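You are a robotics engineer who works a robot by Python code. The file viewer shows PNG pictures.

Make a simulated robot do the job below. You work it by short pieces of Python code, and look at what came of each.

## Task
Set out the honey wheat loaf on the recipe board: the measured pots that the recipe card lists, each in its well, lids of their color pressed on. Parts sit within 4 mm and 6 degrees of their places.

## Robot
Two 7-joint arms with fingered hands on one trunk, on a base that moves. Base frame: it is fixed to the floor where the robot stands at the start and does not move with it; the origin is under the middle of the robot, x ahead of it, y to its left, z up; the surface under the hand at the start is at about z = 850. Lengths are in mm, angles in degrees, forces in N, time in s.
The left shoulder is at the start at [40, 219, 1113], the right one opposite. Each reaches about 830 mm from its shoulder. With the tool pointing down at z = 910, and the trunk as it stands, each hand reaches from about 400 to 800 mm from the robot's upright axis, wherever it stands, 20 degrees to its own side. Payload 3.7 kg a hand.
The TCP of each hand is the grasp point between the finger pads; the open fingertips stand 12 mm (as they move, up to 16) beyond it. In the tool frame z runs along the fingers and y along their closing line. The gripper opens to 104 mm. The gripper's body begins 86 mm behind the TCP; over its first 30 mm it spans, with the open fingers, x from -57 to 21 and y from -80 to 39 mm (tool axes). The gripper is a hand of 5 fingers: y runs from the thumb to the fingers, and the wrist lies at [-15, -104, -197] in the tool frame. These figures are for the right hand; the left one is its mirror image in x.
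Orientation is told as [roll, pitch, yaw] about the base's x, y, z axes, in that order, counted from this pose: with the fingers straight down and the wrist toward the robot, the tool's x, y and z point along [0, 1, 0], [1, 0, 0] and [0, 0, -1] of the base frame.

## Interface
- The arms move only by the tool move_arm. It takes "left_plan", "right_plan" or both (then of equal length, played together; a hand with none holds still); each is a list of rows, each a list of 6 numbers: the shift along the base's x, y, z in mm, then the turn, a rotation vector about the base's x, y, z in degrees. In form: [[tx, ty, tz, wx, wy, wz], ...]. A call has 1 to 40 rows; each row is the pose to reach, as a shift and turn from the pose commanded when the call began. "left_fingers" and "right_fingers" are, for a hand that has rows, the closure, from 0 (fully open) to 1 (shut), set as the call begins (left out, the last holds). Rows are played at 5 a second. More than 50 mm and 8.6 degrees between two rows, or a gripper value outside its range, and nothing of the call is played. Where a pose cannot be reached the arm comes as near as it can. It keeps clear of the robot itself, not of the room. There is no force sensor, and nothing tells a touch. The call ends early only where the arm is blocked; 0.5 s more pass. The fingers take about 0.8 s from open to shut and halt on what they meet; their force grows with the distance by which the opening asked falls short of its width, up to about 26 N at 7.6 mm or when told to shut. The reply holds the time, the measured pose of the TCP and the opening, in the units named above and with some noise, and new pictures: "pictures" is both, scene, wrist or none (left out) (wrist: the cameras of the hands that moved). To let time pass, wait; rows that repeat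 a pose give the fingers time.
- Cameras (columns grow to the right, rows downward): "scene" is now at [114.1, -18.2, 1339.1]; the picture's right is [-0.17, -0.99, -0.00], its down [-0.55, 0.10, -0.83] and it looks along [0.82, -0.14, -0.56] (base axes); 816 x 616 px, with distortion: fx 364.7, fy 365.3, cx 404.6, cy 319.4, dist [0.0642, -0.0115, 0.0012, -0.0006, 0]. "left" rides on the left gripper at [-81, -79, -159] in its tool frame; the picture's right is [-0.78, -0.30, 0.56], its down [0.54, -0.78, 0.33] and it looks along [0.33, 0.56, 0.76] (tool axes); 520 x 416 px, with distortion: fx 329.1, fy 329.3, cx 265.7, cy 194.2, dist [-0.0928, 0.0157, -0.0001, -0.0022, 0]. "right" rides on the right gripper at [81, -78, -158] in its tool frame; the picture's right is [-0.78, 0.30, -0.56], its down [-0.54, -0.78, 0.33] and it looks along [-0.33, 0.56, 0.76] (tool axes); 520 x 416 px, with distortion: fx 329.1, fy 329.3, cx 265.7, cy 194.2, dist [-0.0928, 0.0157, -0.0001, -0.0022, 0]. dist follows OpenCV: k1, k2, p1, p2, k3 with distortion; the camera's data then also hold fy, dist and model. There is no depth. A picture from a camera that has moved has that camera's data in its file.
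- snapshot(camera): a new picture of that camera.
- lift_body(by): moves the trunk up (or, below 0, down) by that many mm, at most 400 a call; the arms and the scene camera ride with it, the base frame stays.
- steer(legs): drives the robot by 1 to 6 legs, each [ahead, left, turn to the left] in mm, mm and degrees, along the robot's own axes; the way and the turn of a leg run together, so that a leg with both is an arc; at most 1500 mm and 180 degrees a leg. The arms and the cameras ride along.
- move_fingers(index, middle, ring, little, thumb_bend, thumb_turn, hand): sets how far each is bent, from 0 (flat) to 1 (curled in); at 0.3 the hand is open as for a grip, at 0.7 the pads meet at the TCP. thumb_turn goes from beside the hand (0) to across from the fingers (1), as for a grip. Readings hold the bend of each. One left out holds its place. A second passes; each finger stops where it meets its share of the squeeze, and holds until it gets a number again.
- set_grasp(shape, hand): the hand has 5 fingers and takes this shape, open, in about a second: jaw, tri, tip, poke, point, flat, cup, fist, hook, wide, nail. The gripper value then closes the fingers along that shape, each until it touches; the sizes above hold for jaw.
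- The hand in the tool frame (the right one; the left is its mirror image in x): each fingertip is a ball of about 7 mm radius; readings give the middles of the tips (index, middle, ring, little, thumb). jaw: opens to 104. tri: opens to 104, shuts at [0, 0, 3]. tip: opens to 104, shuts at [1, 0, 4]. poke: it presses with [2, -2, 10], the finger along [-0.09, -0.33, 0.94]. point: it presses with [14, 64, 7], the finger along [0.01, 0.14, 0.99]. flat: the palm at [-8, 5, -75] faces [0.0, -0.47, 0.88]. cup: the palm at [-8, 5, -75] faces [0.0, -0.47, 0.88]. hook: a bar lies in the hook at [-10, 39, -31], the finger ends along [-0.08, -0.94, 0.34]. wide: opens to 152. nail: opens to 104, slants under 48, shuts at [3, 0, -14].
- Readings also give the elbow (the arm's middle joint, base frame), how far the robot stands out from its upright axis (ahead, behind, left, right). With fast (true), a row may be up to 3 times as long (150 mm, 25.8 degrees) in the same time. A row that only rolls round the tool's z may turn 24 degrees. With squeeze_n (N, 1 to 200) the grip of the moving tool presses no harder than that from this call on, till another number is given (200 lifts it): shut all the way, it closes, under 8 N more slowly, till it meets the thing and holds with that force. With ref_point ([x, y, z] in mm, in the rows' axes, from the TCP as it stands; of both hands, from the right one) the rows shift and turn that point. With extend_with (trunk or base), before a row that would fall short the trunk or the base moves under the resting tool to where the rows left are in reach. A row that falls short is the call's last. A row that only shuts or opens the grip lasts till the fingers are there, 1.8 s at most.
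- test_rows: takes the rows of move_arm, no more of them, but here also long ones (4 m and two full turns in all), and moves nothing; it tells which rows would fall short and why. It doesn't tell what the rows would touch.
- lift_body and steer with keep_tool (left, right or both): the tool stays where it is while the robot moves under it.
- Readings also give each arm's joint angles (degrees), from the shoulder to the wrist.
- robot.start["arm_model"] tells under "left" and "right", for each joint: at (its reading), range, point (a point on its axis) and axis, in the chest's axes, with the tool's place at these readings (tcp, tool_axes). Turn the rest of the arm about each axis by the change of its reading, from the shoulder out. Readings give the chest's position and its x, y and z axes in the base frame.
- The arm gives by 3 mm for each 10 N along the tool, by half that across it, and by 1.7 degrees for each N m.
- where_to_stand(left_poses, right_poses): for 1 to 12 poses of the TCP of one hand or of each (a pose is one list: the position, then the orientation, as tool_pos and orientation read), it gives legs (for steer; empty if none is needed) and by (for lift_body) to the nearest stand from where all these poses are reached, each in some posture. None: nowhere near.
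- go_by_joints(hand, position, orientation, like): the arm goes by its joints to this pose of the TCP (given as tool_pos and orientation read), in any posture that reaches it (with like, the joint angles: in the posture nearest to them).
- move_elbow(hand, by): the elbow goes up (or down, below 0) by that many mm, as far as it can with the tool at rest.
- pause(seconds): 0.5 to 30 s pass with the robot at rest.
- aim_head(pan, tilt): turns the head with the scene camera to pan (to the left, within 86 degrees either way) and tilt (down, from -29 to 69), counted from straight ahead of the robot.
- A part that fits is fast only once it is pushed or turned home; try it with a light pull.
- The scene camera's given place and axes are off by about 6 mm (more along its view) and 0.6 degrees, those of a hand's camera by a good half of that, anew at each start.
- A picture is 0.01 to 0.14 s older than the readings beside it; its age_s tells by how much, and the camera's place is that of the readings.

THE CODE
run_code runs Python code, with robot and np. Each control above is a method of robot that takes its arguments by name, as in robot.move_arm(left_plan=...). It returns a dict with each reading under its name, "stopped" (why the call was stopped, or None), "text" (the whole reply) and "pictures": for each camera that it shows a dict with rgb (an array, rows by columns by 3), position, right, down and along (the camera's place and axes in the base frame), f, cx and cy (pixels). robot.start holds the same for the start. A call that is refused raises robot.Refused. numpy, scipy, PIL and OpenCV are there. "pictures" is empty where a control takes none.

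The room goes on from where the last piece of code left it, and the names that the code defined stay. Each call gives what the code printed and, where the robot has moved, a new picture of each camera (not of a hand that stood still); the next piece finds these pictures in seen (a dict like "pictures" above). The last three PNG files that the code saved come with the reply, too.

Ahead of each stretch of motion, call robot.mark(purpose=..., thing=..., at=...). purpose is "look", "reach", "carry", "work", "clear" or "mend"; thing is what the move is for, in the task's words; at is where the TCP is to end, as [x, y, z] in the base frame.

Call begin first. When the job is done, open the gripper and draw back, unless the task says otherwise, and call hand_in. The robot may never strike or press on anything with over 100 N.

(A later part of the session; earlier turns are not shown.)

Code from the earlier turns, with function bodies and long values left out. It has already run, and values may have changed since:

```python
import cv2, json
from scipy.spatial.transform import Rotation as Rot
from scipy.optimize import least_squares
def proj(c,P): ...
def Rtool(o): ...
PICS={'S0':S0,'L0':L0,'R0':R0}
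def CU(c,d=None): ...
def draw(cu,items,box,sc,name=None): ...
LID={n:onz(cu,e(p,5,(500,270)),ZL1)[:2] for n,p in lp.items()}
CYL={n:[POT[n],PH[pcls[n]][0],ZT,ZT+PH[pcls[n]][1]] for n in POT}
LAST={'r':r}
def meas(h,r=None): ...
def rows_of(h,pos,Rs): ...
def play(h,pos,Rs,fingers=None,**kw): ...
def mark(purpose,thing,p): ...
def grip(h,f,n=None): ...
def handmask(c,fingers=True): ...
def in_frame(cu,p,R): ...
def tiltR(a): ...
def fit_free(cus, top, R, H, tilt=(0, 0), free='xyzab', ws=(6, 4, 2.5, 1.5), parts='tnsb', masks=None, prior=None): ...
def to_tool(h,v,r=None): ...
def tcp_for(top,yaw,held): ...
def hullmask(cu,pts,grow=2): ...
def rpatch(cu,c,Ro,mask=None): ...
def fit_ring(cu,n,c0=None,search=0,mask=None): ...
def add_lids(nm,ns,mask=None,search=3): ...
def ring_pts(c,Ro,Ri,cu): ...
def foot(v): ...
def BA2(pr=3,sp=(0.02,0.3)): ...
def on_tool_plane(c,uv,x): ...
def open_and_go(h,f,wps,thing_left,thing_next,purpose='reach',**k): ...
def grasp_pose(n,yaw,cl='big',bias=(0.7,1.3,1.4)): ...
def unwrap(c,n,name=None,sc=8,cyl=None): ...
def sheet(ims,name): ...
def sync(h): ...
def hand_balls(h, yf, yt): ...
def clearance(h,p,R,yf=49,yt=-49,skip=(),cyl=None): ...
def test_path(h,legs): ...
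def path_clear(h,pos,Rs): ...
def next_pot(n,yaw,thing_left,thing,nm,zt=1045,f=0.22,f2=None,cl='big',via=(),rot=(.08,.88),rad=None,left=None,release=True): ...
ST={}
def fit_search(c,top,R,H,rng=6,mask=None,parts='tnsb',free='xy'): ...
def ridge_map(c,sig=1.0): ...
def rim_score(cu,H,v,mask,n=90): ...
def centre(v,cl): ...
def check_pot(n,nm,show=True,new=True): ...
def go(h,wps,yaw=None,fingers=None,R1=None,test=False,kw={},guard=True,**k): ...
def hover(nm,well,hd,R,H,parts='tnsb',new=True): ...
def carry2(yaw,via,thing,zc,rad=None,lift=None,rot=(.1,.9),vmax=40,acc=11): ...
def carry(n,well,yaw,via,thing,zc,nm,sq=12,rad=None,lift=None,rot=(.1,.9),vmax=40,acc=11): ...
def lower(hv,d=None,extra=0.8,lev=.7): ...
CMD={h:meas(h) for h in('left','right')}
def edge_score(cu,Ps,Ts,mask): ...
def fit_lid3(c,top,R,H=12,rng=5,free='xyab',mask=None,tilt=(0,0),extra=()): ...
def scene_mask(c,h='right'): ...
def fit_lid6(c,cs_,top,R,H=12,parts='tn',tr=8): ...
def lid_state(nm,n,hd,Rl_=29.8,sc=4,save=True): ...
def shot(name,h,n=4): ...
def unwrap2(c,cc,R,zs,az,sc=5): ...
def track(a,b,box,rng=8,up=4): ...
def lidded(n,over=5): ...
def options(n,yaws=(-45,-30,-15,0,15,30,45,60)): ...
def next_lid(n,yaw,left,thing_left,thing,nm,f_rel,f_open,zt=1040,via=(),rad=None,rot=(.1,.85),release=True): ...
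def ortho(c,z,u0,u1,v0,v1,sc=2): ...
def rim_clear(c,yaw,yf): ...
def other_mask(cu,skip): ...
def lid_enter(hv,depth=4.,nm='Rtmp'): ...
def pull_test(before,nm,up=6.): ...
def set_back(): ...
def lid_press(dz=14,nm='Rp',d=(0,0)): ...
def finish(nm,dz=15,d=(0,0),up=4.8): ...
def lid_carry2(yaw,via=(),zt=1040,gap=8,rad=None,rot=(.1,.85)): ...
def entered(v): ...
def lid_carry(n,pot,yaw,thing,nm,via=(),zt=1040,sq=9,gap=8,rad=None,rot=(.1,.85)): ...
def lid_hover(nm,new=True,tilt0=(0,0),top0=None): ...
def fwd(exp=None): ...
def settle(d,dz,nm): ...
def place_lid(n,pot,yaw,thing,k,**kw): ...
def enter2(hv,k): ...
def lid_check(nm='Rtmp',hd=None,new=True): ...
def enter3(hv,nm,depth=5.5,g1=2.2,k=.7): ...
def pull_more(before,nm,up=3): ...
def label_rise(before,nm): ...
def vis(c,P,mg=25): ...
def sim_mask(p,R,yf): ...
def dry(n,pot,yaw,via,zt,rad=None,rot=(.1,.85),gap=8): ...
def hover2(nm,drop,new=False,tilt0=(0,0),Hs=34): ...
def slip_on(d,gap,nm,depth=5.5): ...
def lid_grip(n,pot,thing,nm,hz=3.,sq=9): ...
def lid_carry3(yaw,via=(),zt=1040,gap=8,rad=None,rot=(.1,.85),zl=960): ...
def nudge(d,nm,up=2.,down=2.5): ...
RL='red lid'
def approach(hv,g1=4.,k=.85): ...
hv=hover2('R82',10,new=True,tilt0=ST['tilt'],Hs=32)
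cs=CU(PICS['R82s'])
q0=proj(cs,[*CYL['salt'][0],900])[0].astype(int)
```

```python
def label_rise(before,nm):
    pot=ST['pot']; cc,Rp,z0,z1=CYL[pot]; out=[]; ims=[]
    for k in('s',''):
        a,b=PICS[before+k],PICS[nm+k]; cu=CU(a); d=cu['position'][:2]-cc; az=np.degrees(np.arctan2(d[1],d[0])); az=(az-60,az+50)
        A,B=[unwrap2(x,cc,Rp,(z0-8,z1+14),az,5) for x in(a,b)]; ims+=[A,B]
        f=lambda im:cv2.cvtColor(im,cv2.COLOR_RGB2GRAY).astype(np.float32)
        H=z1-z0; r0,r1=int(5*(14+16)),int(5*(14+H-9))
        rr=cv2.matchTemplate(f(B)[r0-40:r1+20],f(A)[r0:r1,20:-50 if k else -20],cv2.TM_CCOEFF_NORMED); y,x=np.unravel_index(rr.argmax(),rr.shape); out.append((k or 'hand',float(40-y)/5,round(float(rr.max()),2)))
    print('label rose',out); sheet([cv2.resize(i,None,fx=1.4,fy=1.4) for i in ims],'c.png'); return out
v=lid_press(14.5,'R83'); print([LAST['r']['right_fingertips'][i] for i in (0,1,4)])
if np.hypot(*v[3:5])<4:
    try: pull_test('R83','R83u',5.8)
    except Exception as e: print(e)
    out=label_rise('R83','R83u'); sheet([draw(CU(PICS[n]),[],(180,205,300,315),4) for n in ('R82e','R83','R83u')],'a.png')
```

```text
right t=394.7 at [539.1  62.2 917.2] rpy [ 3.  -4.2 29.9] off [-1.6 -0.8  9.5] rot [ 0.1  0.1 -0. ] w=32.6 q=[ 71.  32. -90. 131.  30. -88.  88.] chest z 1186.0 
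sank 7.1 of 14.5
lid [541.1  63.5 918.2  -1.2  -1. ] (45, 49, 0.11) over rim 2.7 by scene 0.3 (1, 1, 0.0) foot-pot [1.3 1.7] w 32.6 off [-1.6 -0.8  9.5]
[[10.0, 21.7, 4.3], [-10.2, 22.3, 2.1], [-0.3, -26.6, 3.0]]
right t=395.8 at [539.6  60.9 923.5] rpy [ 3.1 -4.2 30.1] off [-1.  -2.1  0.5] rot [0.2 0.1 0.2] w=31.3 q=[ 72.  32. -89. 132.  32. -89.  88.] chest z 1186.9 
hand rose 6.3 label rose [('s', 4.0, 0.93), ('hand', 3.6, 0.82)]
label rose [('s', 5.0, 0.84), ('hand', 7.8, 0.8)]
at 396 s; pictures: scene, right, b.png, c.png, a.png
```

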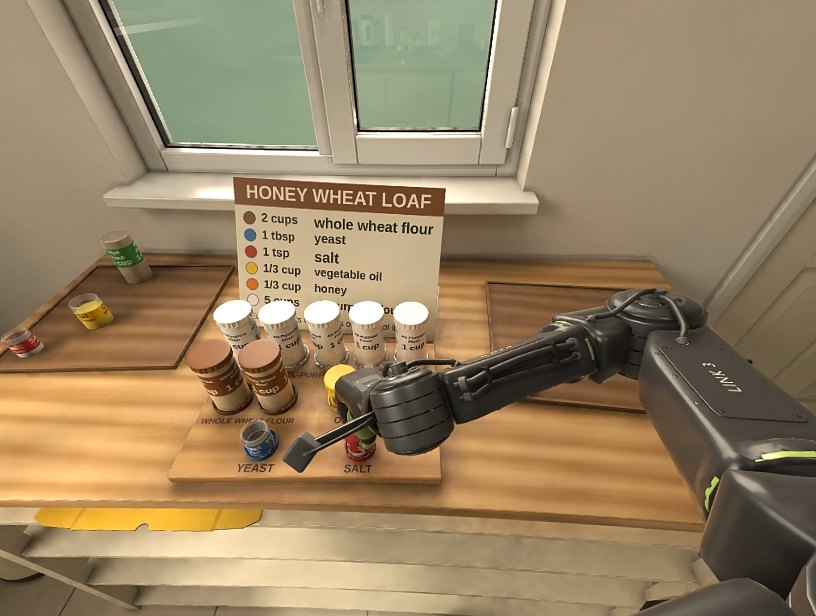

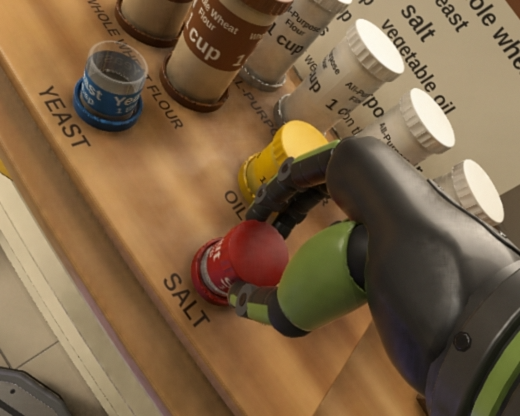

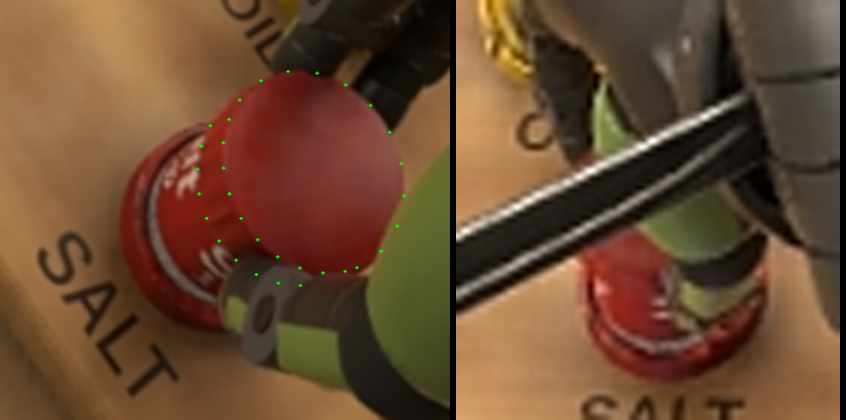

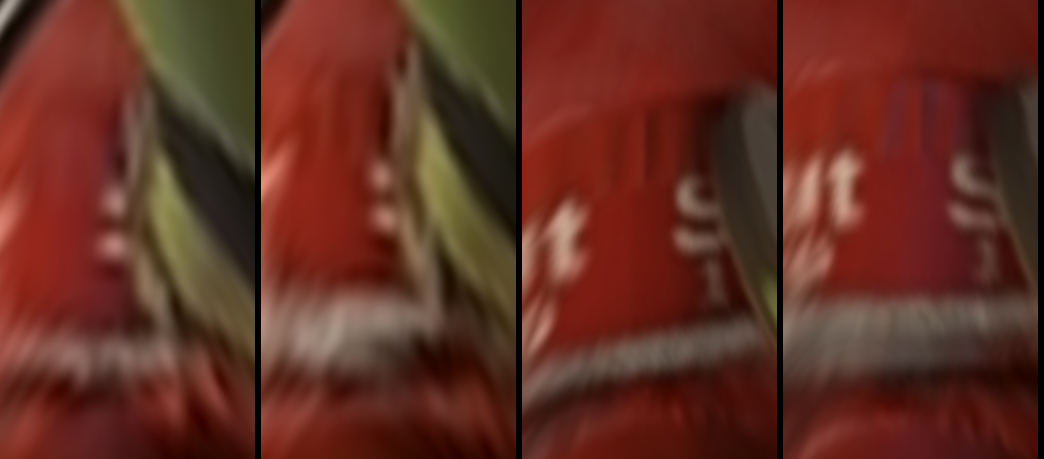

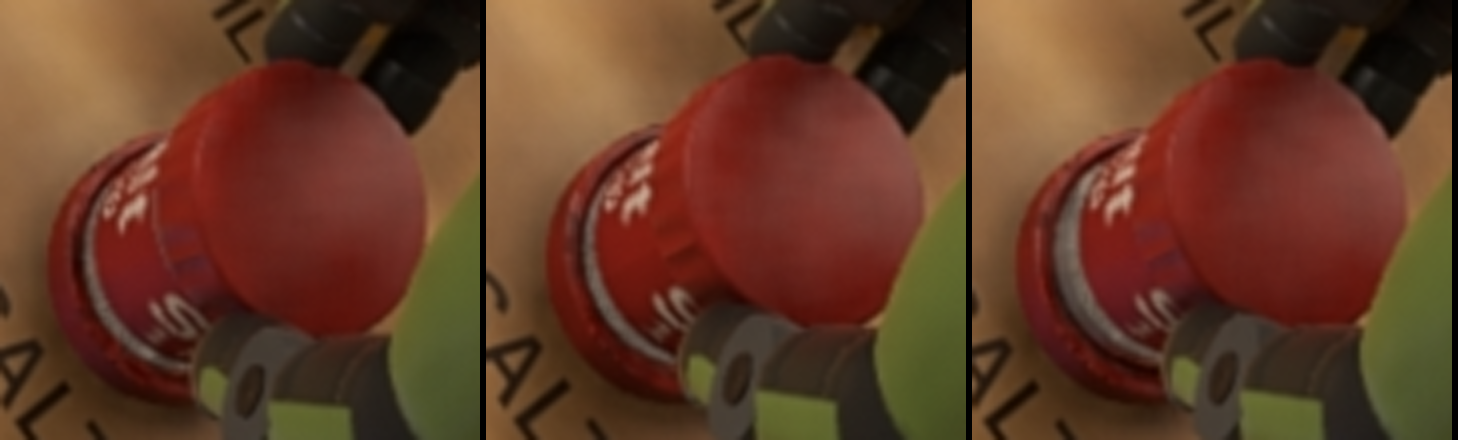

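```python
options('Lblue',(15,30,45,60,75,90))
cc,Rp,z0,z1=CYL['yeast']
for y in (-30,-15,0,25,30,35,95,100,105,110,120,130):
    cl=[clearance('right',np.r_[cc,z1+3],Rtool([0,0,y]),yf,-yf,('yeast',))[0] for yf in (25,33)]
    t=robot.test_rows(right_plan=rows_of('right',np.array([[600,-130,980],[811,-308,869],[600,-130,980],[520,150,980],[*cc,980],[*cc,905]]),[Rtool([0,0,45]),Rtool([0,0,45]),Rtool([0,0,(45+y)/2]),Rtool([0,0,y]),Rtool([0,0,y]),Rtool([0,0,y])]))['text'][:110].replace('\n',' ')
    print(y,cl,t)
```

```text
Lblue [(15, 27.2, 98.5), (30, 19.7, 91.5), (45, 14.8, 86.2), (60, 13.6, 83.2), (75, 16.3, 82.6), (90, 22.4, 83.1)]
-30 [('on_ww2', 6.3), ('on_ww2', 5.0)] every row is in reach right fingertips at the last pose, as now bent (base frame): [[596.0, 57.0, 902.0], [582
-15 [('on_ww2', 2.1), ('on_ww2', 0.2)] every row is in reach right fingertips at the last pose, as now bent (base frame): [[597.0, 64.0, 902.0], [588
0 [('on_ww2', 3.7), ('on_ww2', 1.7)] every row is in reach right fingertips at the last pose, as now bent (base frame): [[597.0, 70.0, 902.0], [592
25 [('on_ww2', 4.8), ('on_ww2', 3.3)] every row is in reach right fingertips at the last pose, as now bent (base frame): [[593.0, 80.0, 902.0], [596
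30 [('on_ww2', 6.9), ('on_ww2', 5.7)] every row is in reach right fingertips at the last pose, as now bent (base frame): [[592.0, 81.0, 902.0], [597
35 [('on_ww2', 6.2), ('on_ww2', 6.2)] every row is in reach right fingertips at the last pose, as now bent (base frame): [[590.0, 83.0, 902.0], [597
95 [('on_ww2', 9.3), ('on_ww2', 9.3)] every row is in reach right fingertips at the last pose, as now bent (base frame): [[567.0, 89.0, 902.0], [586
100 [('on_ww2', 10.6), ('on_ww2', 10.6)] every row is in reach right fingertips at the last pose, as now bent (base frame): [[565.0, 89.0, 902.0], [584
105 [('on_ww2', 11.1), ('on_ww2', 11.1)] every row is in reach right fingertips at the last pose, as now bent (base frame): [[563.0, 88.0, 902.0], [582
110 [('on_ww2', 11.5), ('on_ww2', 11.5)] every row is in reach right fingertips at the last pose, as now bent (base frame): [[561.0, 87.0, 902.0], [580
120 [('on_ww2', 13.7), ('on_ww2', 13.7)] every row is in reach right fingertips at the last pose, as now bent (base frame): [[558.0, 85.0, 902.0], [576
130 [('on_ww2', 17.5), ('on_ww2', 17.5)] every row is in reach right fingertips at the last pose, as now bent (base frame): [[555.0, 82.0, 902.0], [572
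at 396 s; pictures: scene
```

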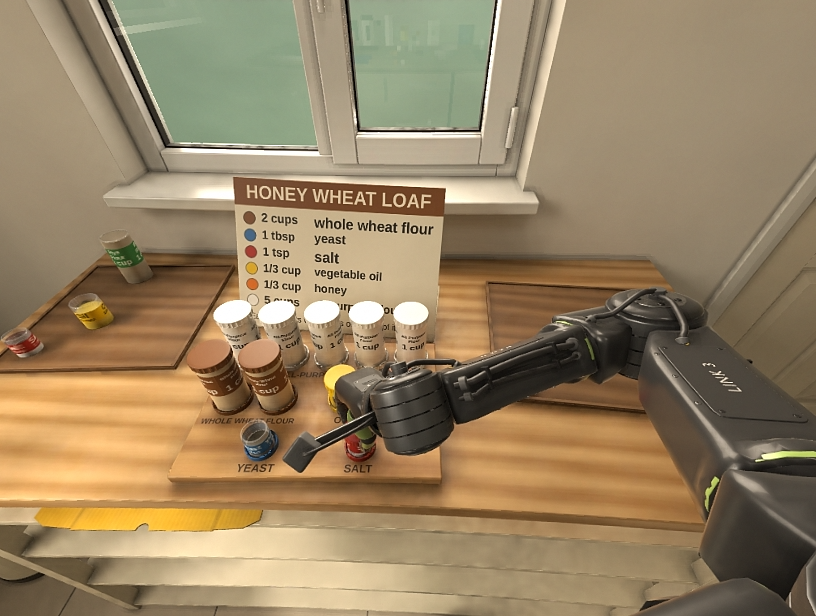

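```python
print(ST['zrest'])
set_back()
BLU='blue lid'
v,h=next_lid('Lblue',35,'salt',RL,BLU,'R84',.46,.46,zt=985,via=[(600,-130,980)])
```

```text
918.4000000000001
right t=396.8 at [539.3  61.  917.8] rpy [ 2.9 -4.3 30. ] off [-1.4 -2.   0.4] rot [ 0.1 -0.1  0.1] w=31.3 q=[ 71.  32. -90. 132.  30. -89.  88.] chest z 1187.0 
right t=398.3 at [538.9  60.8 919.1] rpy [ 2.9 -4.2 30. ] off [-1.7 -2.2  1.7] rot [0.  0.  0.1] w=56.7 q=[ 71.  32. -90. 132.  30. -89.  88.] chest z 1186.9 
tips [[8.9, 35.2, 4.0], [-9.6, 35.8, 5.1], [-0.6, -36.9, 3.7]]
nearest ('on_oil', 14.3, 0)
right t=403.4 at [ 809.6 -312.   869. ] rpy [ 0.  -0.2 35.2] off [-1.  -3.7  0.5] rot [ 0.1 -0.2  0.2] w=56.7 q=[ 66.  73. -81.  78.  97. -39. -18.] chest z 1185.2 
Lblue seen [ 811.6 -307.7] model [ 810.6 -308.3] (89, 90, 0.12) in tool [2.4 4.2 0.5]
at 403 s; pictures: scene, right, c.png
```

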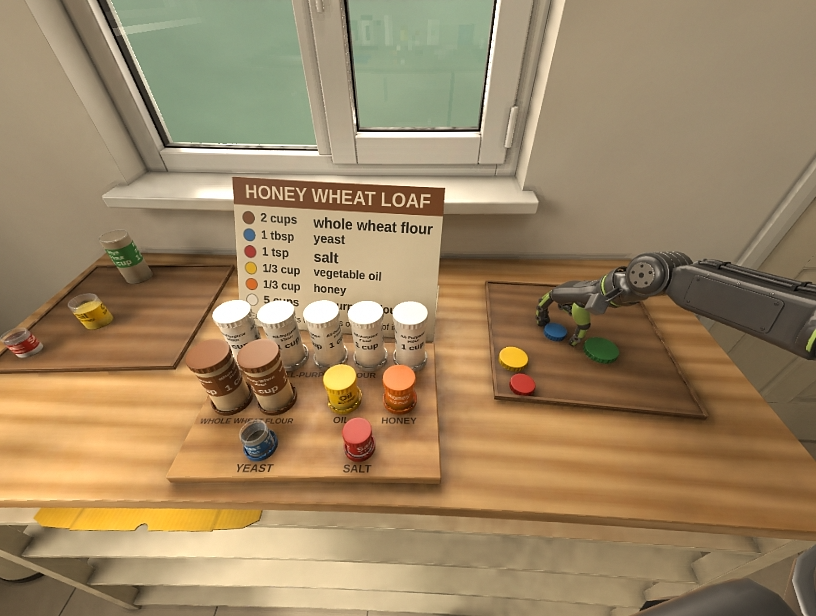

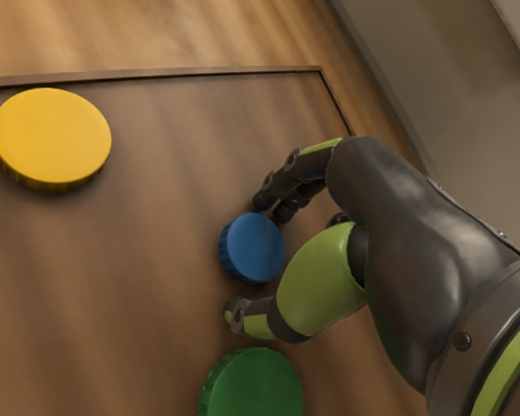

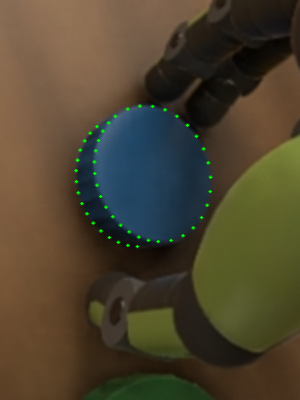

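```python
p0,Rc=CMD['right']; r=play('right',[p0+[1.2,3,.7]]*3,[Rc]*3,1,squeeze_n=9); print('tips',[r['right_fingertips'][i] for i in(0,1,4)])
cg=shot('R85g','right',3); p,R=meas('right'); hz=float(np.clip(p[2]-868.2,1,3)); v,q,g=fit_lid3(cg,p+R@np.array([0,0,hz]),21.2,rng=4); hd=to_tool('right',v)[0]; print('gripped',v[:5],q,hd)
CYL.pop('Lblue'); ST.update(hd=np.array([hd[0]*.5+.2,hd[1]*.4-.5,hz]),Rl=21.2,pot='yeast',nm='R85',thing=BLU)
CYL['Lblue']=(LID['Lblue'],21.2,857.8,868.8); dry('Lblue','yeast',118,[(570,-100,995)],995,rot=(.05,.8)); CYL.pop('Lblue')
cc,Rp,z0,z1=CYL['yeast']; print(clearance('right',np.r_[cc+[1,2],z1+22],Rtool([0,0,118]),27,-27,('yeast',)))
```

```text
right t=404.5 at [ 810.4 -307.7  869.5] rpy [ 0.  -0.1 35.2] off [-1.5 -2.4  0.3] rot [ 0.1 -0.1  0.2] w=36.1 q=[ 67.  72. -81.  78.  96. -39. -17.] chest z 1185.2 
tips [[8.9, 23.0, 3.6], [-8.8, 24.3, 4.0], [-0.3, -30.8, 2.8]]
gripped [ 809.9 -307.7  868.2   -1.3   -0.2] (61, 61, 0.07) [ 0.2 -0.4  1.3]
25 ('on_ww2', 12.2, 24) every row is in reach
right fingertips at the last pose, as now bent (
[('on_ww2', 12.9), ('ww2', 16.3), ('on_ww1', 25.5)]
at 404 s; pictures: scene, right
```

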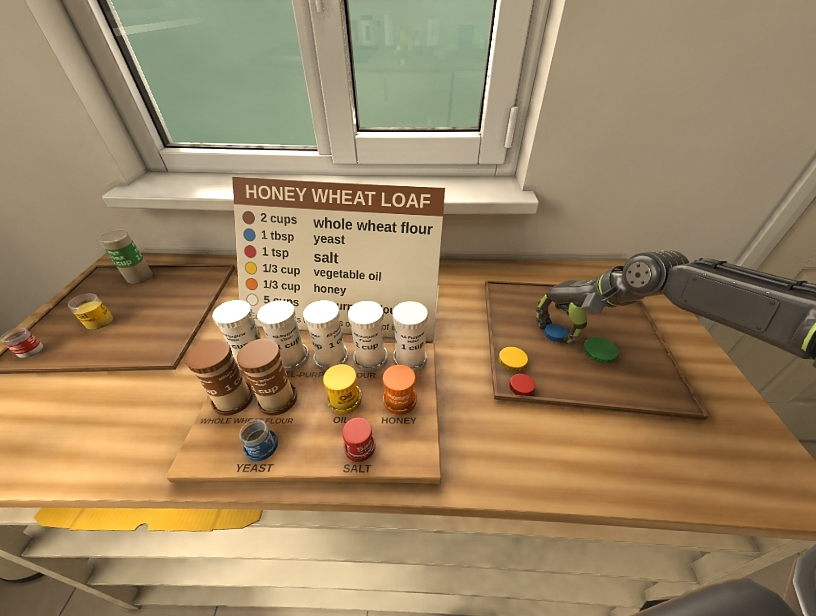

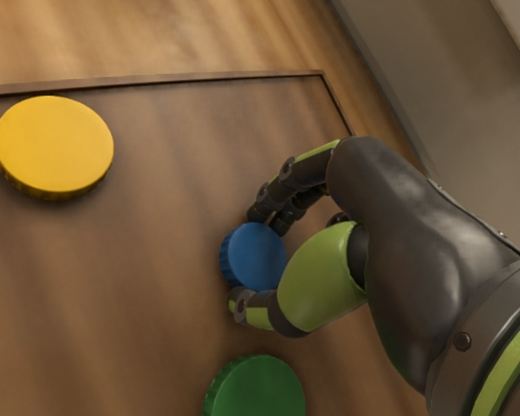

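```python
lid_carry3(118,[(560,-100,995)],995,gap=9,rot=(.05,.8))
hv=hover2('R85',9.8,new=True,Hs=32); print(meas('right')[0]-CMD['right'][0])
```

```text
nearest ('on_ww2', 13.0, 26)
right t=410.8 at [537.3 216.  937.6] rpy [  0.2  -0.2 118. ] off [-0.6 -0.9  1.3] rot [ 0.1  0.3 -0. ] w=33.7 q=[ 79.  10. -84.  81.  98. -60. -34.] chest z 1183.9 
lid hand [538.5 216.1 936.3  -2.9   1.4] (51, 53, 0.1) scene [540.2 216.2 936.3  -3.2   0.8] (73, 78, 0.11) in tool [-1.1 -0.4  1.3] w 33.7
  pot [535.6 213.8] (47, 56, 0.23) d [-2.6 -1.7]
  pot [537.8 214.1] (76, 95, 0.22) d [-2.2 -1.5]
correction [-2.6 -1.8] gap 8.5 dz -0.3 tilt [-3.   1.1] by model [-1.2 -1.4]
[-0.6 -0.9  1.3]
at 411 s; pictures: scene, right, a.png
```

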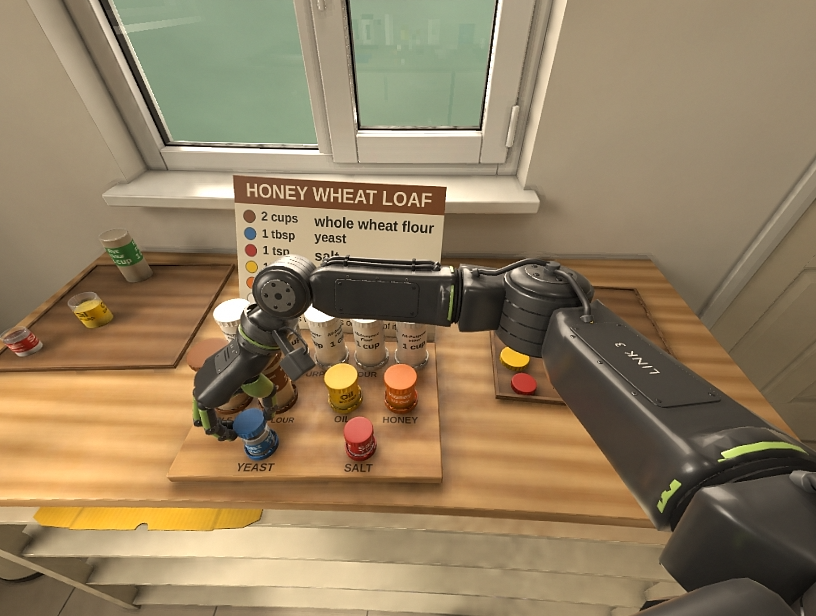

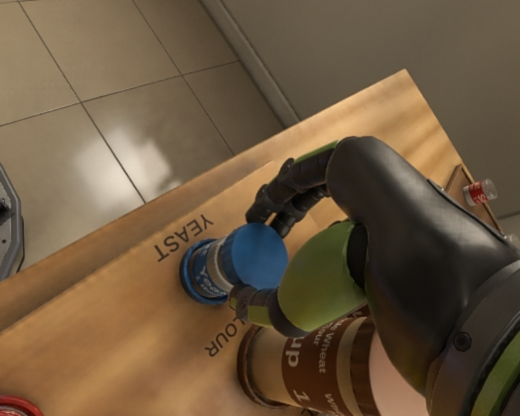

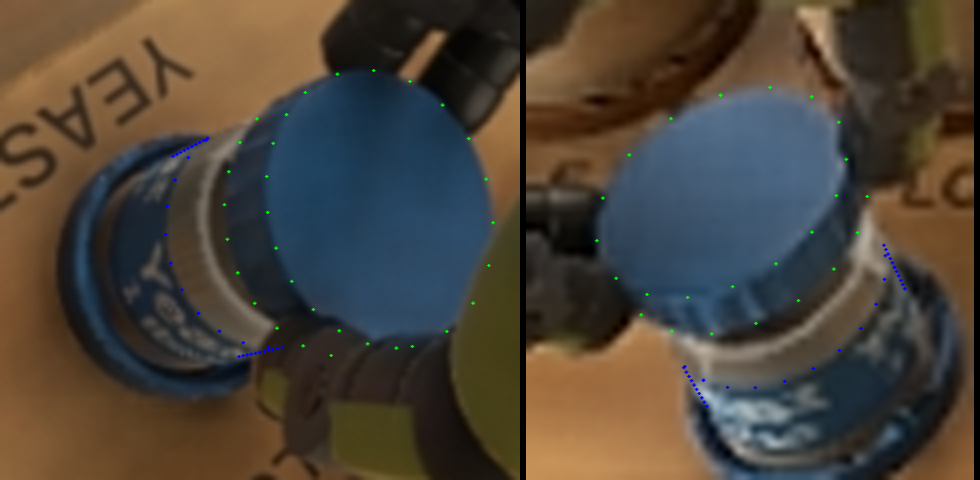

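```python
hv['d']=np.array([-2.3,-1.5]); approach(hv,3.8)
hv=hover2('R86',9.8,new=True,tilt0=ST['tilt'],Hs=32)
```

```text
('on_ww2', 14.2, 0)
right t=411.5 at [534.5 213.1 933. ] rpy [ -1.7  -2.  118.1] off [-1.  -1.6  1.4] rot [-0.   0.4  0. ] w=33.7 q=[ 78.  12. -84.  84.  96. -57. -33.] chest z 1183.9 
moved [-2.9 -2.8 -4.6] wanted [-2.5 -2.1 -0. ] -4.726156352687103
lid hand [535.3 214.1 931.7  -0.2   0.6] (54, 56, 0.07) scene [537.8 213.2 931.7   0.3   2. ] (73, 83, 0.09) in tool [-1.2  0.4  1.4] w 33.7
  pot [537.  214.7] (25, 28, 0.24) d [1.8 0.7]
  pot [537.9 214. ] (75, 83, 0.23) d [0.5 0.7]
correction [1.8 1.4] gap 5.3 dz 1.1 tilt [0.  1.3] by model [1.8 0. ]
at 412 s; pictures: scene, right, a.png
```

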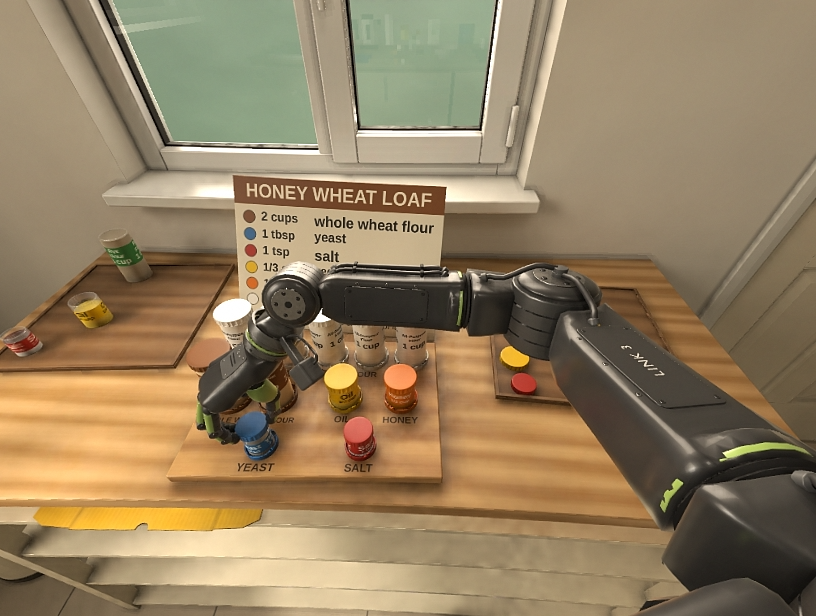

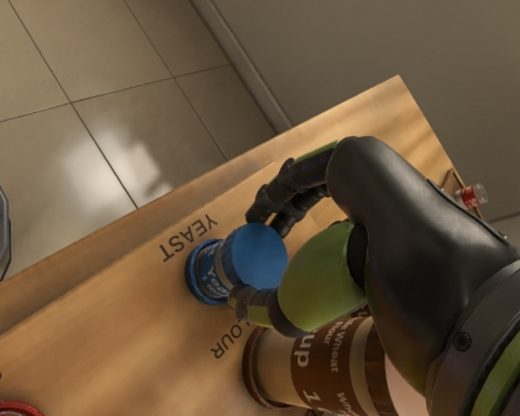

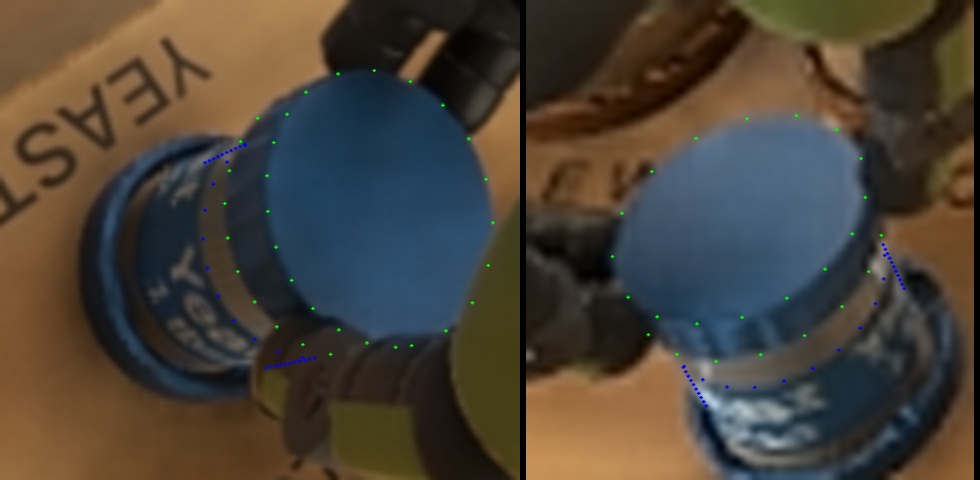

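```python
v=slip_on([.9,.8],4.5,'R86e',depth=5.)
hv2=hover2('R86e',33,tilt0=v[3:5],Hs=38) if False else None
sheet([draw(CU(PICS[n]),[],(175,205,295,315),4) for n in ('R86','R86e')],'a.png'); print([LAST['r']['right_fingertips'][i] for i in (0,1,4)])
```

```text
right t=412.6 at [535.3 213.8 922.9] rpy [ -1.7  -2.  118.1] off [-1.  -1.8  0.8] rot [-0.   0.4  0. ] w=34.5 q=[ 77.  12. -84.  84.  96. -57. -34.] chest z 1183.9 
moved [  0.9   0.6 -10.1] wanted [0.9 0.8 0. ] -9.5
lid [537.4 214.2 921.6   5.9  -0.4] (33, 40, 0.1) over rim 6.1 by scene 9.2 (49, 64, 0.22) foot-pot [0.4 1.3] w 34.5 off [-1.  -1.8  0.8]
[[8.8, 22.2, 4.1], [-9.0, 23.2, 3.8], [-0.4, -27.8, 3.3]]
at 413 s; pictures: scene, right, b.png, a.png
```

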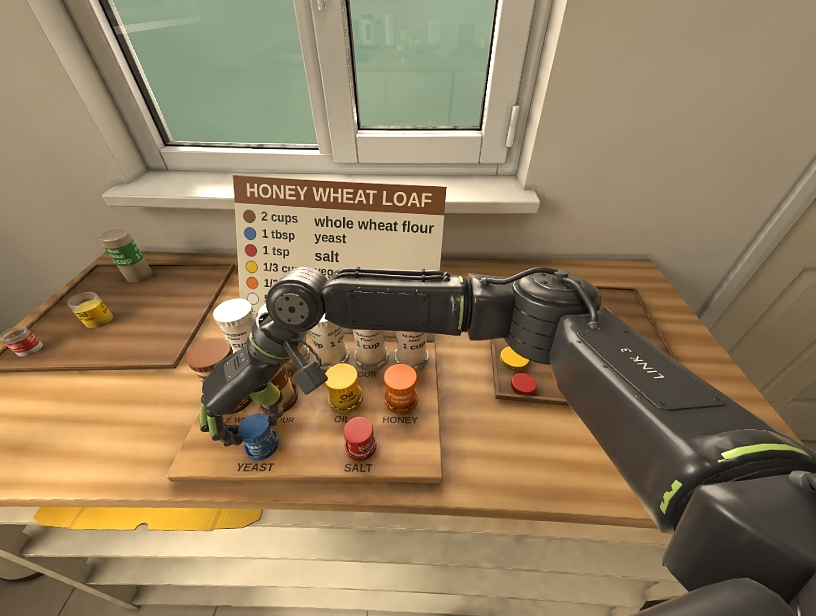

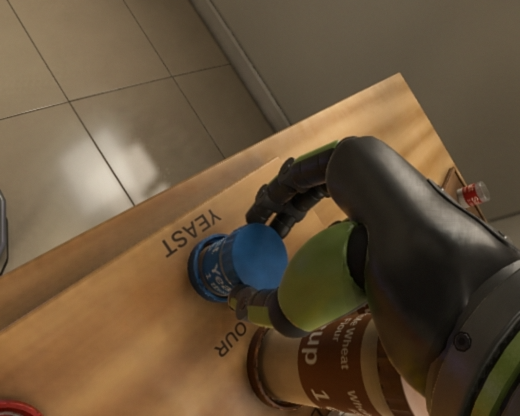

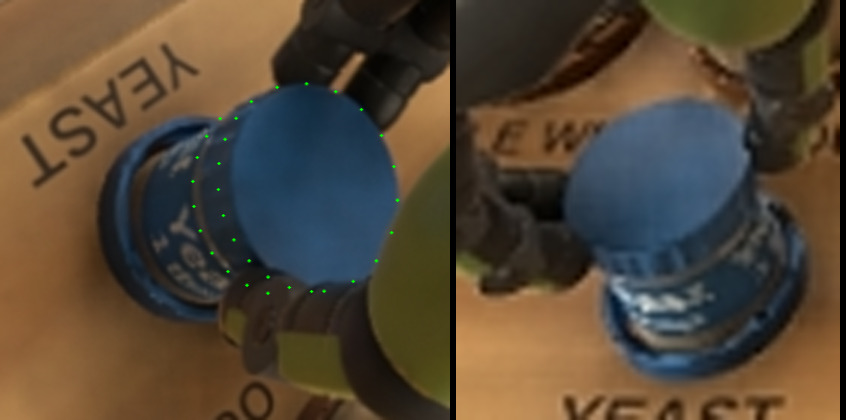

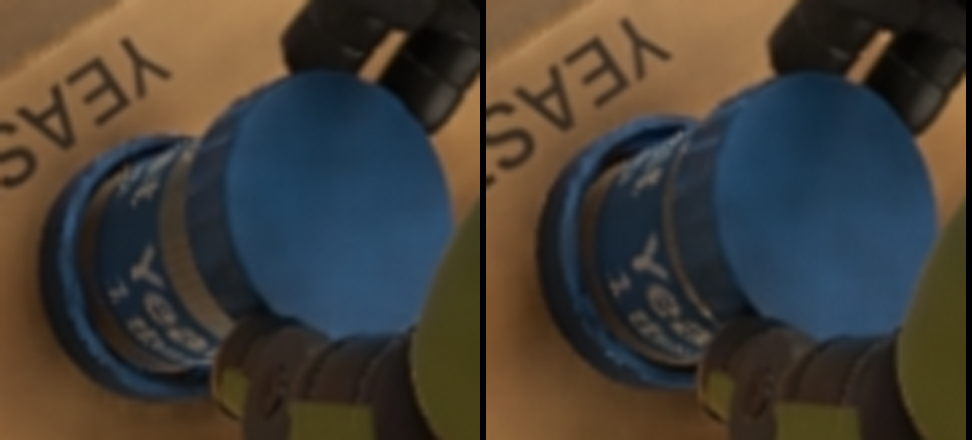

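```python
c,s_=PICS['R86e'],PICS['R86es']; cr,cs=CU(c),CU(s_); p,R=meas('right')
best=[]
for t in ((0,0),(-3,0),(-3,2),(0,3),(-2,-2)):
    v,q,g=fit_free([cr],p+R@np.array([-1.3,.8,1.4]),21.2,12,t,free='xyab',masks=[handmask(c)],ws=(1.8,1.3,1.1),parts='tnb',prior=[.01,.01,.1,.05,.05,.1,.1]); print(v[:5],q); best.append((q[0],len(best),v,g))
_,_,v,g=max(best)
vs,qs,gs=fit_free([cs],[538.5,214,923],21.2,12,(0,0),free='xyab',masks=[scene_mask(s_)],ws=(2,1.4,1.1),parts='tnb'); print('scene',vs[:5],qs)
vp,qp,gp=fit_free([cs],[538,214,915.5-9.8],18.9,22,free='xy',masks=[hullmask(cs,gs[0],1)],ws=(1.5,1.1),parts='ns'); print('pot',vp[:2],qp)
q0=proj(cs,[537,214,912])[0].astype(int)
sheet([draw(cr,[(g[0][::3],(0,255,0))],(175,205,295,315),4),draw(CU(PICS['R86s']),[],(q0[0]-25,q0[1]-28,q0[0]+28,q0[1]+36),7),draw(cs,[(gs[0][::3],(0,255,0))],(q0[0]-25,q0[1]-28,q0[0]+28,q0[1]+36),7)],'a.png')
```

```text
[536.1 214.6 921.6   4.2  -5.4] (32, 38, 0.25)
[536.9 214.2 921.6  -5.8   8.2] (29, 36, 0.1)
[536.8 214.2 921.6  -4.8  10.3] (33, 40, 0.14)
[535.3 215.9 921.6  -0.   -3.7] (29, 34, 0.31)
[536.1 214.5 921.6   4.8  -4.5] (30, 39, 0.2)
scene [540.3 212.9 923.   -0.8   3.2] (71, 76, 0.15)
pot [536.6 210.9] (52, 52, 0.09)
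at 413 s; pictures: a.png
```

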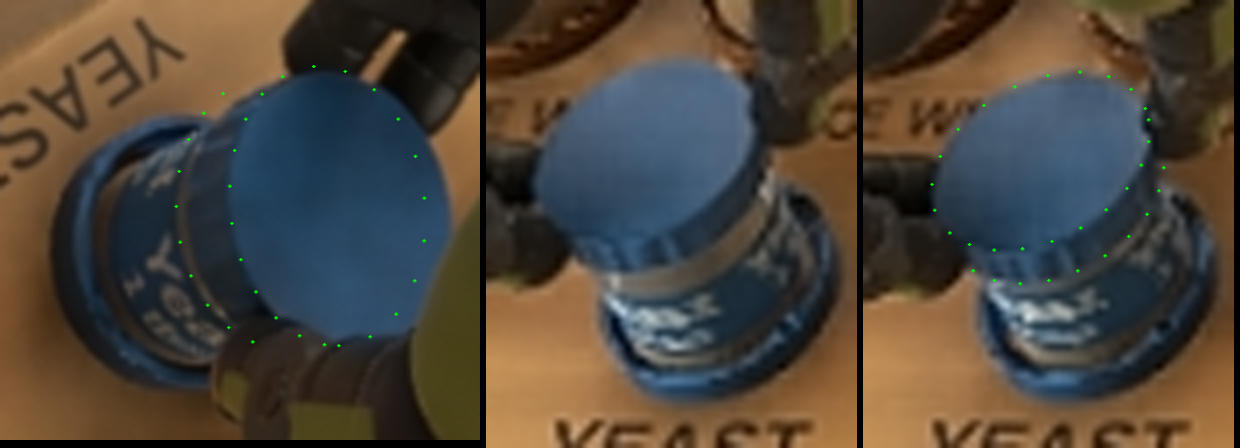

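```python
def rays(cu,q):
    # numeric inverse of proj onto the plane z=zp handled by caller
    return None
def on_plane(cu,q,zp,x0):
    out=[]
    for qq in q:
        o=least_squares(lambda x:proj(cu,np.array([[x[0],x[1],zp]]))[0]-qq,x0); out.append([*o.x,zp])
    return np.array(out)
def track_pose(a,b,zp=872):
    ca,cb=CU(PICS[a]),CU(PICS[b]); 
    # ortho views of the board
    us=np.arange(470,610,.5); vs=np.arange(120,300,.5); U,V=np.meshgrid(us,vs,indexing='ij'); P=np.c_[U.ravel(),V.ravel(),np.full(U.size,zp)]
    ims=[]
    for cu in (ca,cb):
        q=proj(cu,P).reshape(*U.shape,2).astype(np.float32); ims.append(cv2.remap(cu['rgb'],q[...,0],q[...,1],cv2.INTER_CUBIC))
    g=[cv2.cvtColor(i,cv2.COLOR_RGB2GRAY).astype(np.float32) for i in ims]; out=[]
    for (u,v) in ((496,190),(496,205),(496,222),(496,235),(580,190),(580,180),(537,190)):
        i,j=int((u-470)*2),int((v-120)*2); T=g[0][i-18:i+18,j-16:j+16]; S=g[1][i-30:i+30,j-28:j+28]
        r=cv2.matchTemplate(S,T,cv2.TM_CCOEFF_NORMED); r=cv2.resize(r,None,fx=5,fy=5,interpolation=cv2.INTER_CUBIC); y,x=np.unravel_index(r.argmax(),r.shape); print((u,v),((y-2)/5-12)/2,((x-2)/5-12)/2,round(float(r.max()),2))
    sheet([cv2.resize(i[::-1,::-1],None,fx=1.6,fy=1.6) for i in ims],'a.png')
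track_pose('R86','R86e')
for n in ('R85','R86','R86e'): print(n,CU(PICS[n])['position'],CU(PICS[n])['along'],CU(PICS[n+'s'])['position'])
cs=CU(PICS['R86s']); q0=proj(cs,[537,214,912])[0].astype(int)
sheet([draw(CU(PICS[n]),[],(q0[0]-25,q0[1]-28,q0[0]+28,q0[1]+36),11) for n in ('R86s','R86es')],'b.png')
sheet([draw(CU(PICS[n]),[],(175,210,295,315),6) for n in ('R86','R86e')],'c.png')
```

```text
(496, 190) 0.2999999999999998 0.2999999999999998 0.99
(496, 205) 0.40000000000000036 0.2999999999999998 0.99
(496, 222) 0.40000000000000036 0.2999999999999998 1.0
(496, 235) 0.2999999999999998 0.20000000000000018 0.99
(580, 190) 0.2999999999999998 0.20000000000000018 1.0
(580, 180) 0.2999999999999998 0.2999999999999998 1.0
(537, 190) -0.20000000000000018 0.2999999999999998 0.95
R85 [ 502.1  105.7 1102. ] [ 0.   0.6 -0.8] [ 259.7  -23.1 1401.4]
R86 [ 496.1   96.  1092.1] [ 0.   0.7 -0.7] [ 259.7  -23.5 1401.4]
R86e [ 498.6   96.1 1083.9] [ 0.   0.7 -0.7] [ 259.6  -23.2 1401.4]
at 413 s; pictures: a.png, b.png, c.png
```

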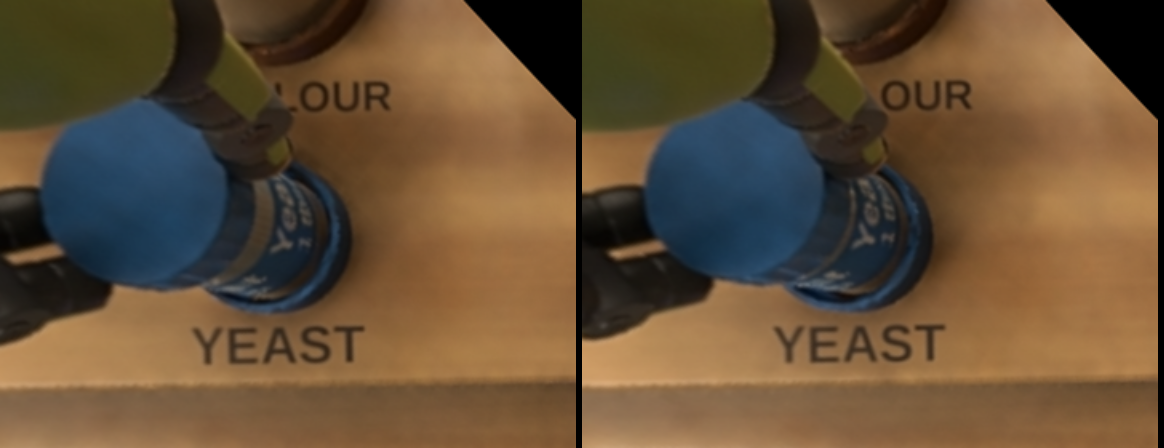

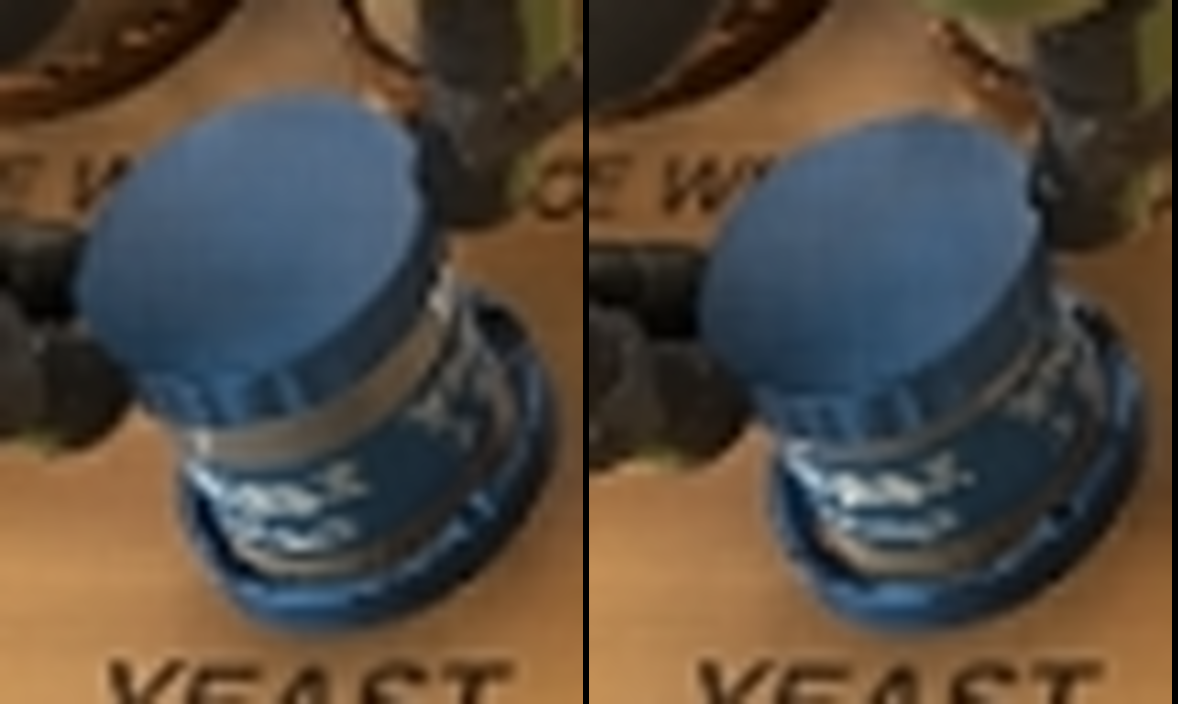

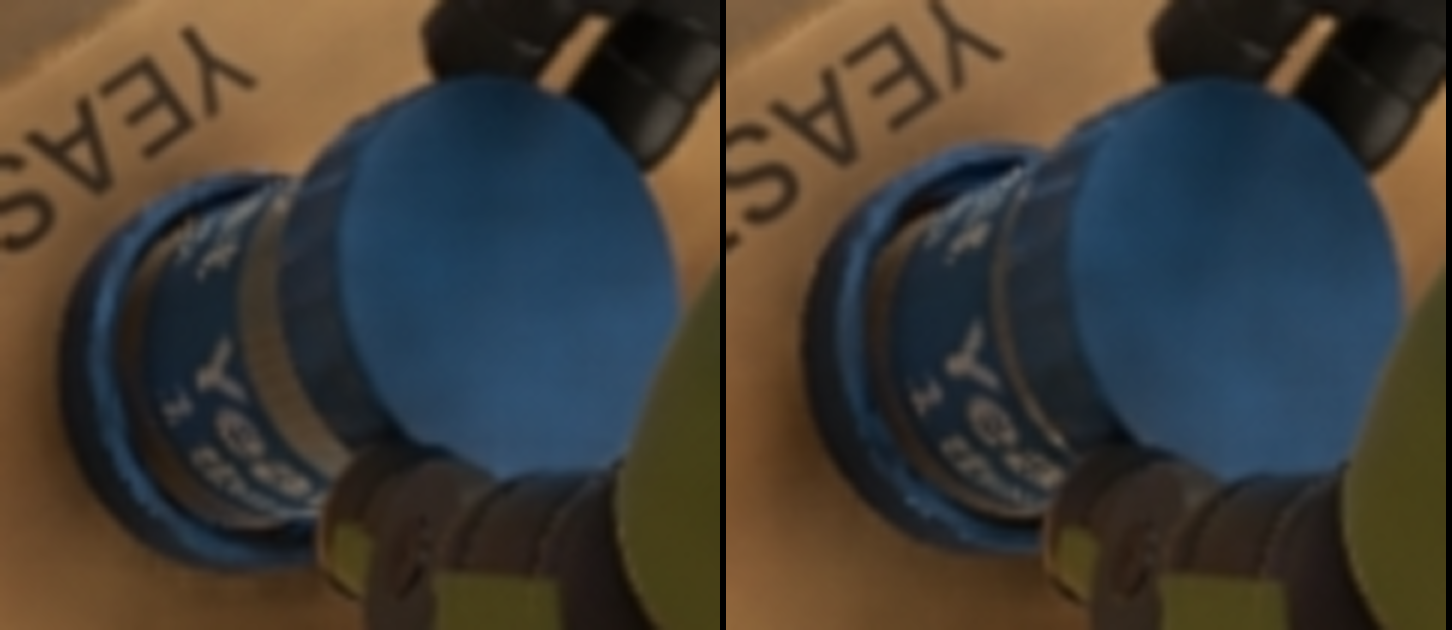

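```python
v=lid_press(15,'R87',d=(-1.3,.3)); print([LAST['r']['right_fingertips'][i] for i in (0,1,4)])
s_=PICS['R87s']; cs=CU(s_)
vs,qs,gs=fit_free([cs],[538.3,214,919.5],21.2,12,(0,0),free='xyab',masks=[scene_mask(s_)],ws=(2,1.4,1.1),parts='tnb'); print('scene',vs[:5],qs)
print(CU(PICS['R87'])['position']-CU(PICS['R86e'])['position'])
sheet([draw(CU(PICS[n]),[],(q0[0]-25,q0[1]-28,q0[0]+28,q0[1]+36),9) for n in ('R86es','R87s')],'b.png')
sheet([draw(CU(PICS[n]),[],(175,210,295,315),5) for n in ('R86e','R87')],'c.png')
```

```text
right t=413.9 at [534.9 214.6 918.4] rpy [ -2.1  -2.  117.9] off [-0.1 -1.3 11.3] rot [ 0.2  0.  -0.2] w=34.1 q=[ 76.  11. -84.  83.  95. -56. -34.] chest z 1183.4 
sank 4.5 of 15
lid [535.6 215.7 919.1  -0.6   0.4] (42, 48, 0.12) over rim 3.6 by scene 3.4 (56, 80, 0.32) foot-pot [-1.4  1.5] w 34.1 off [-0.1 -1.3 11.3]
[[9.5, 21.6, 3.3], [-9.6, 23.5, 3.0], [0.1, -27.1, 3.2]]
scene [537.3 213.  919.5  -1.3   0.5] (64, 77, 0.19)
[-2.8  0.6 -7.1]
at 414 s; pictures: scene, right, b.png, c.png
```

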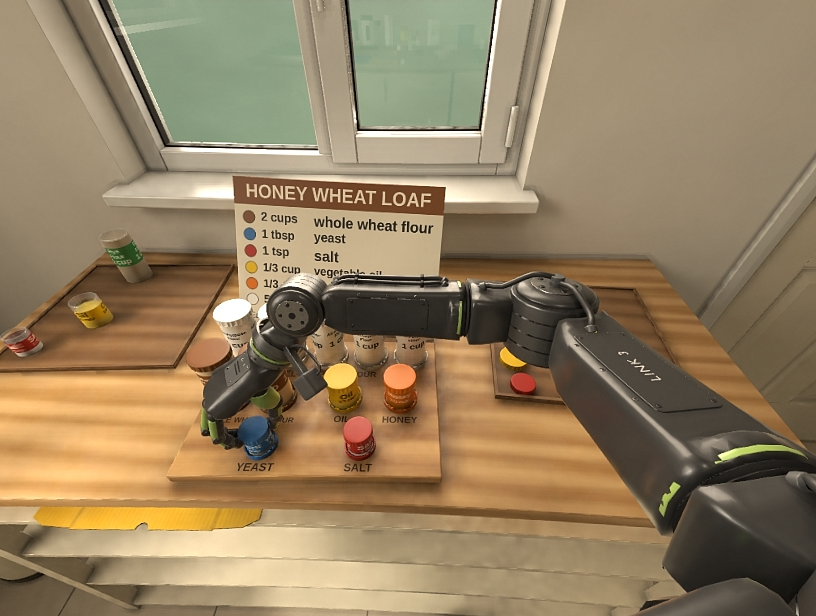

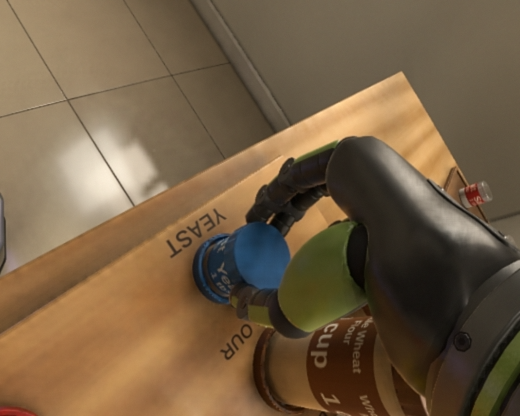

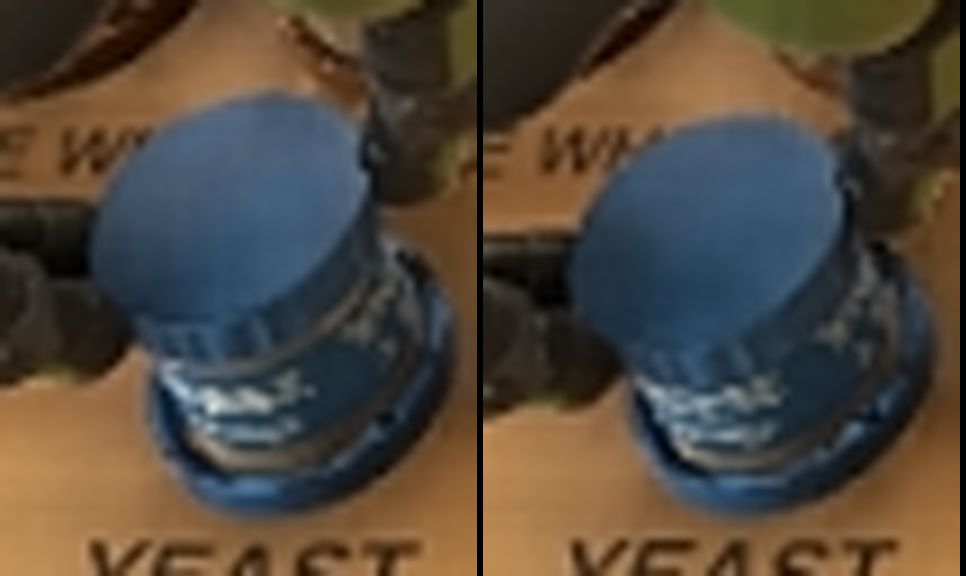

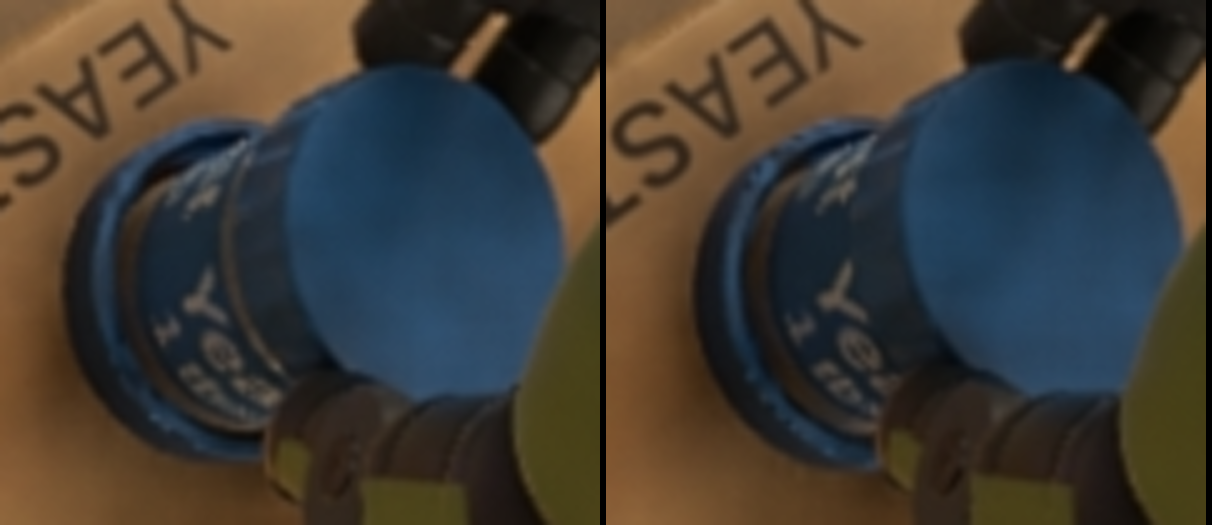

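```python
try: pull_test('R87','R87u',5.2)
except Exception as e: print(e)
out=label_rise('R87','R87u')
sheet([draw(CU(PICS[n]),[],(q0[0]-25,q0[1]-28,q0[0]+28,q0[1]+36),9) for n in ('R87s','R87us')],'b.png')
sheet([draw(CU(PICS[n]),[],(175,210,295,315),5) for n in ('R87','R87u')],'a.png')
```

```text
right t=414.9 at [532.9 213.7 924.5] rpy [ -2.   -2.  118.1] off [-2.2 -2.1  0.9] rot [0.1 0.1 0. ] w=31.8 q=[ 77.  12. -84.  84.  96. -57. -34.] chest z 1183.6 
hand rose 6.1 label rose [('s', 3.6, 0.87), ('hand', 2.8, 0.98)]
label rose [('s', 3.2, 0.88), ('hand', 3.0, 0.91)]
at 415 s; pictures: scene, right, c.png, b.png, a.png
```

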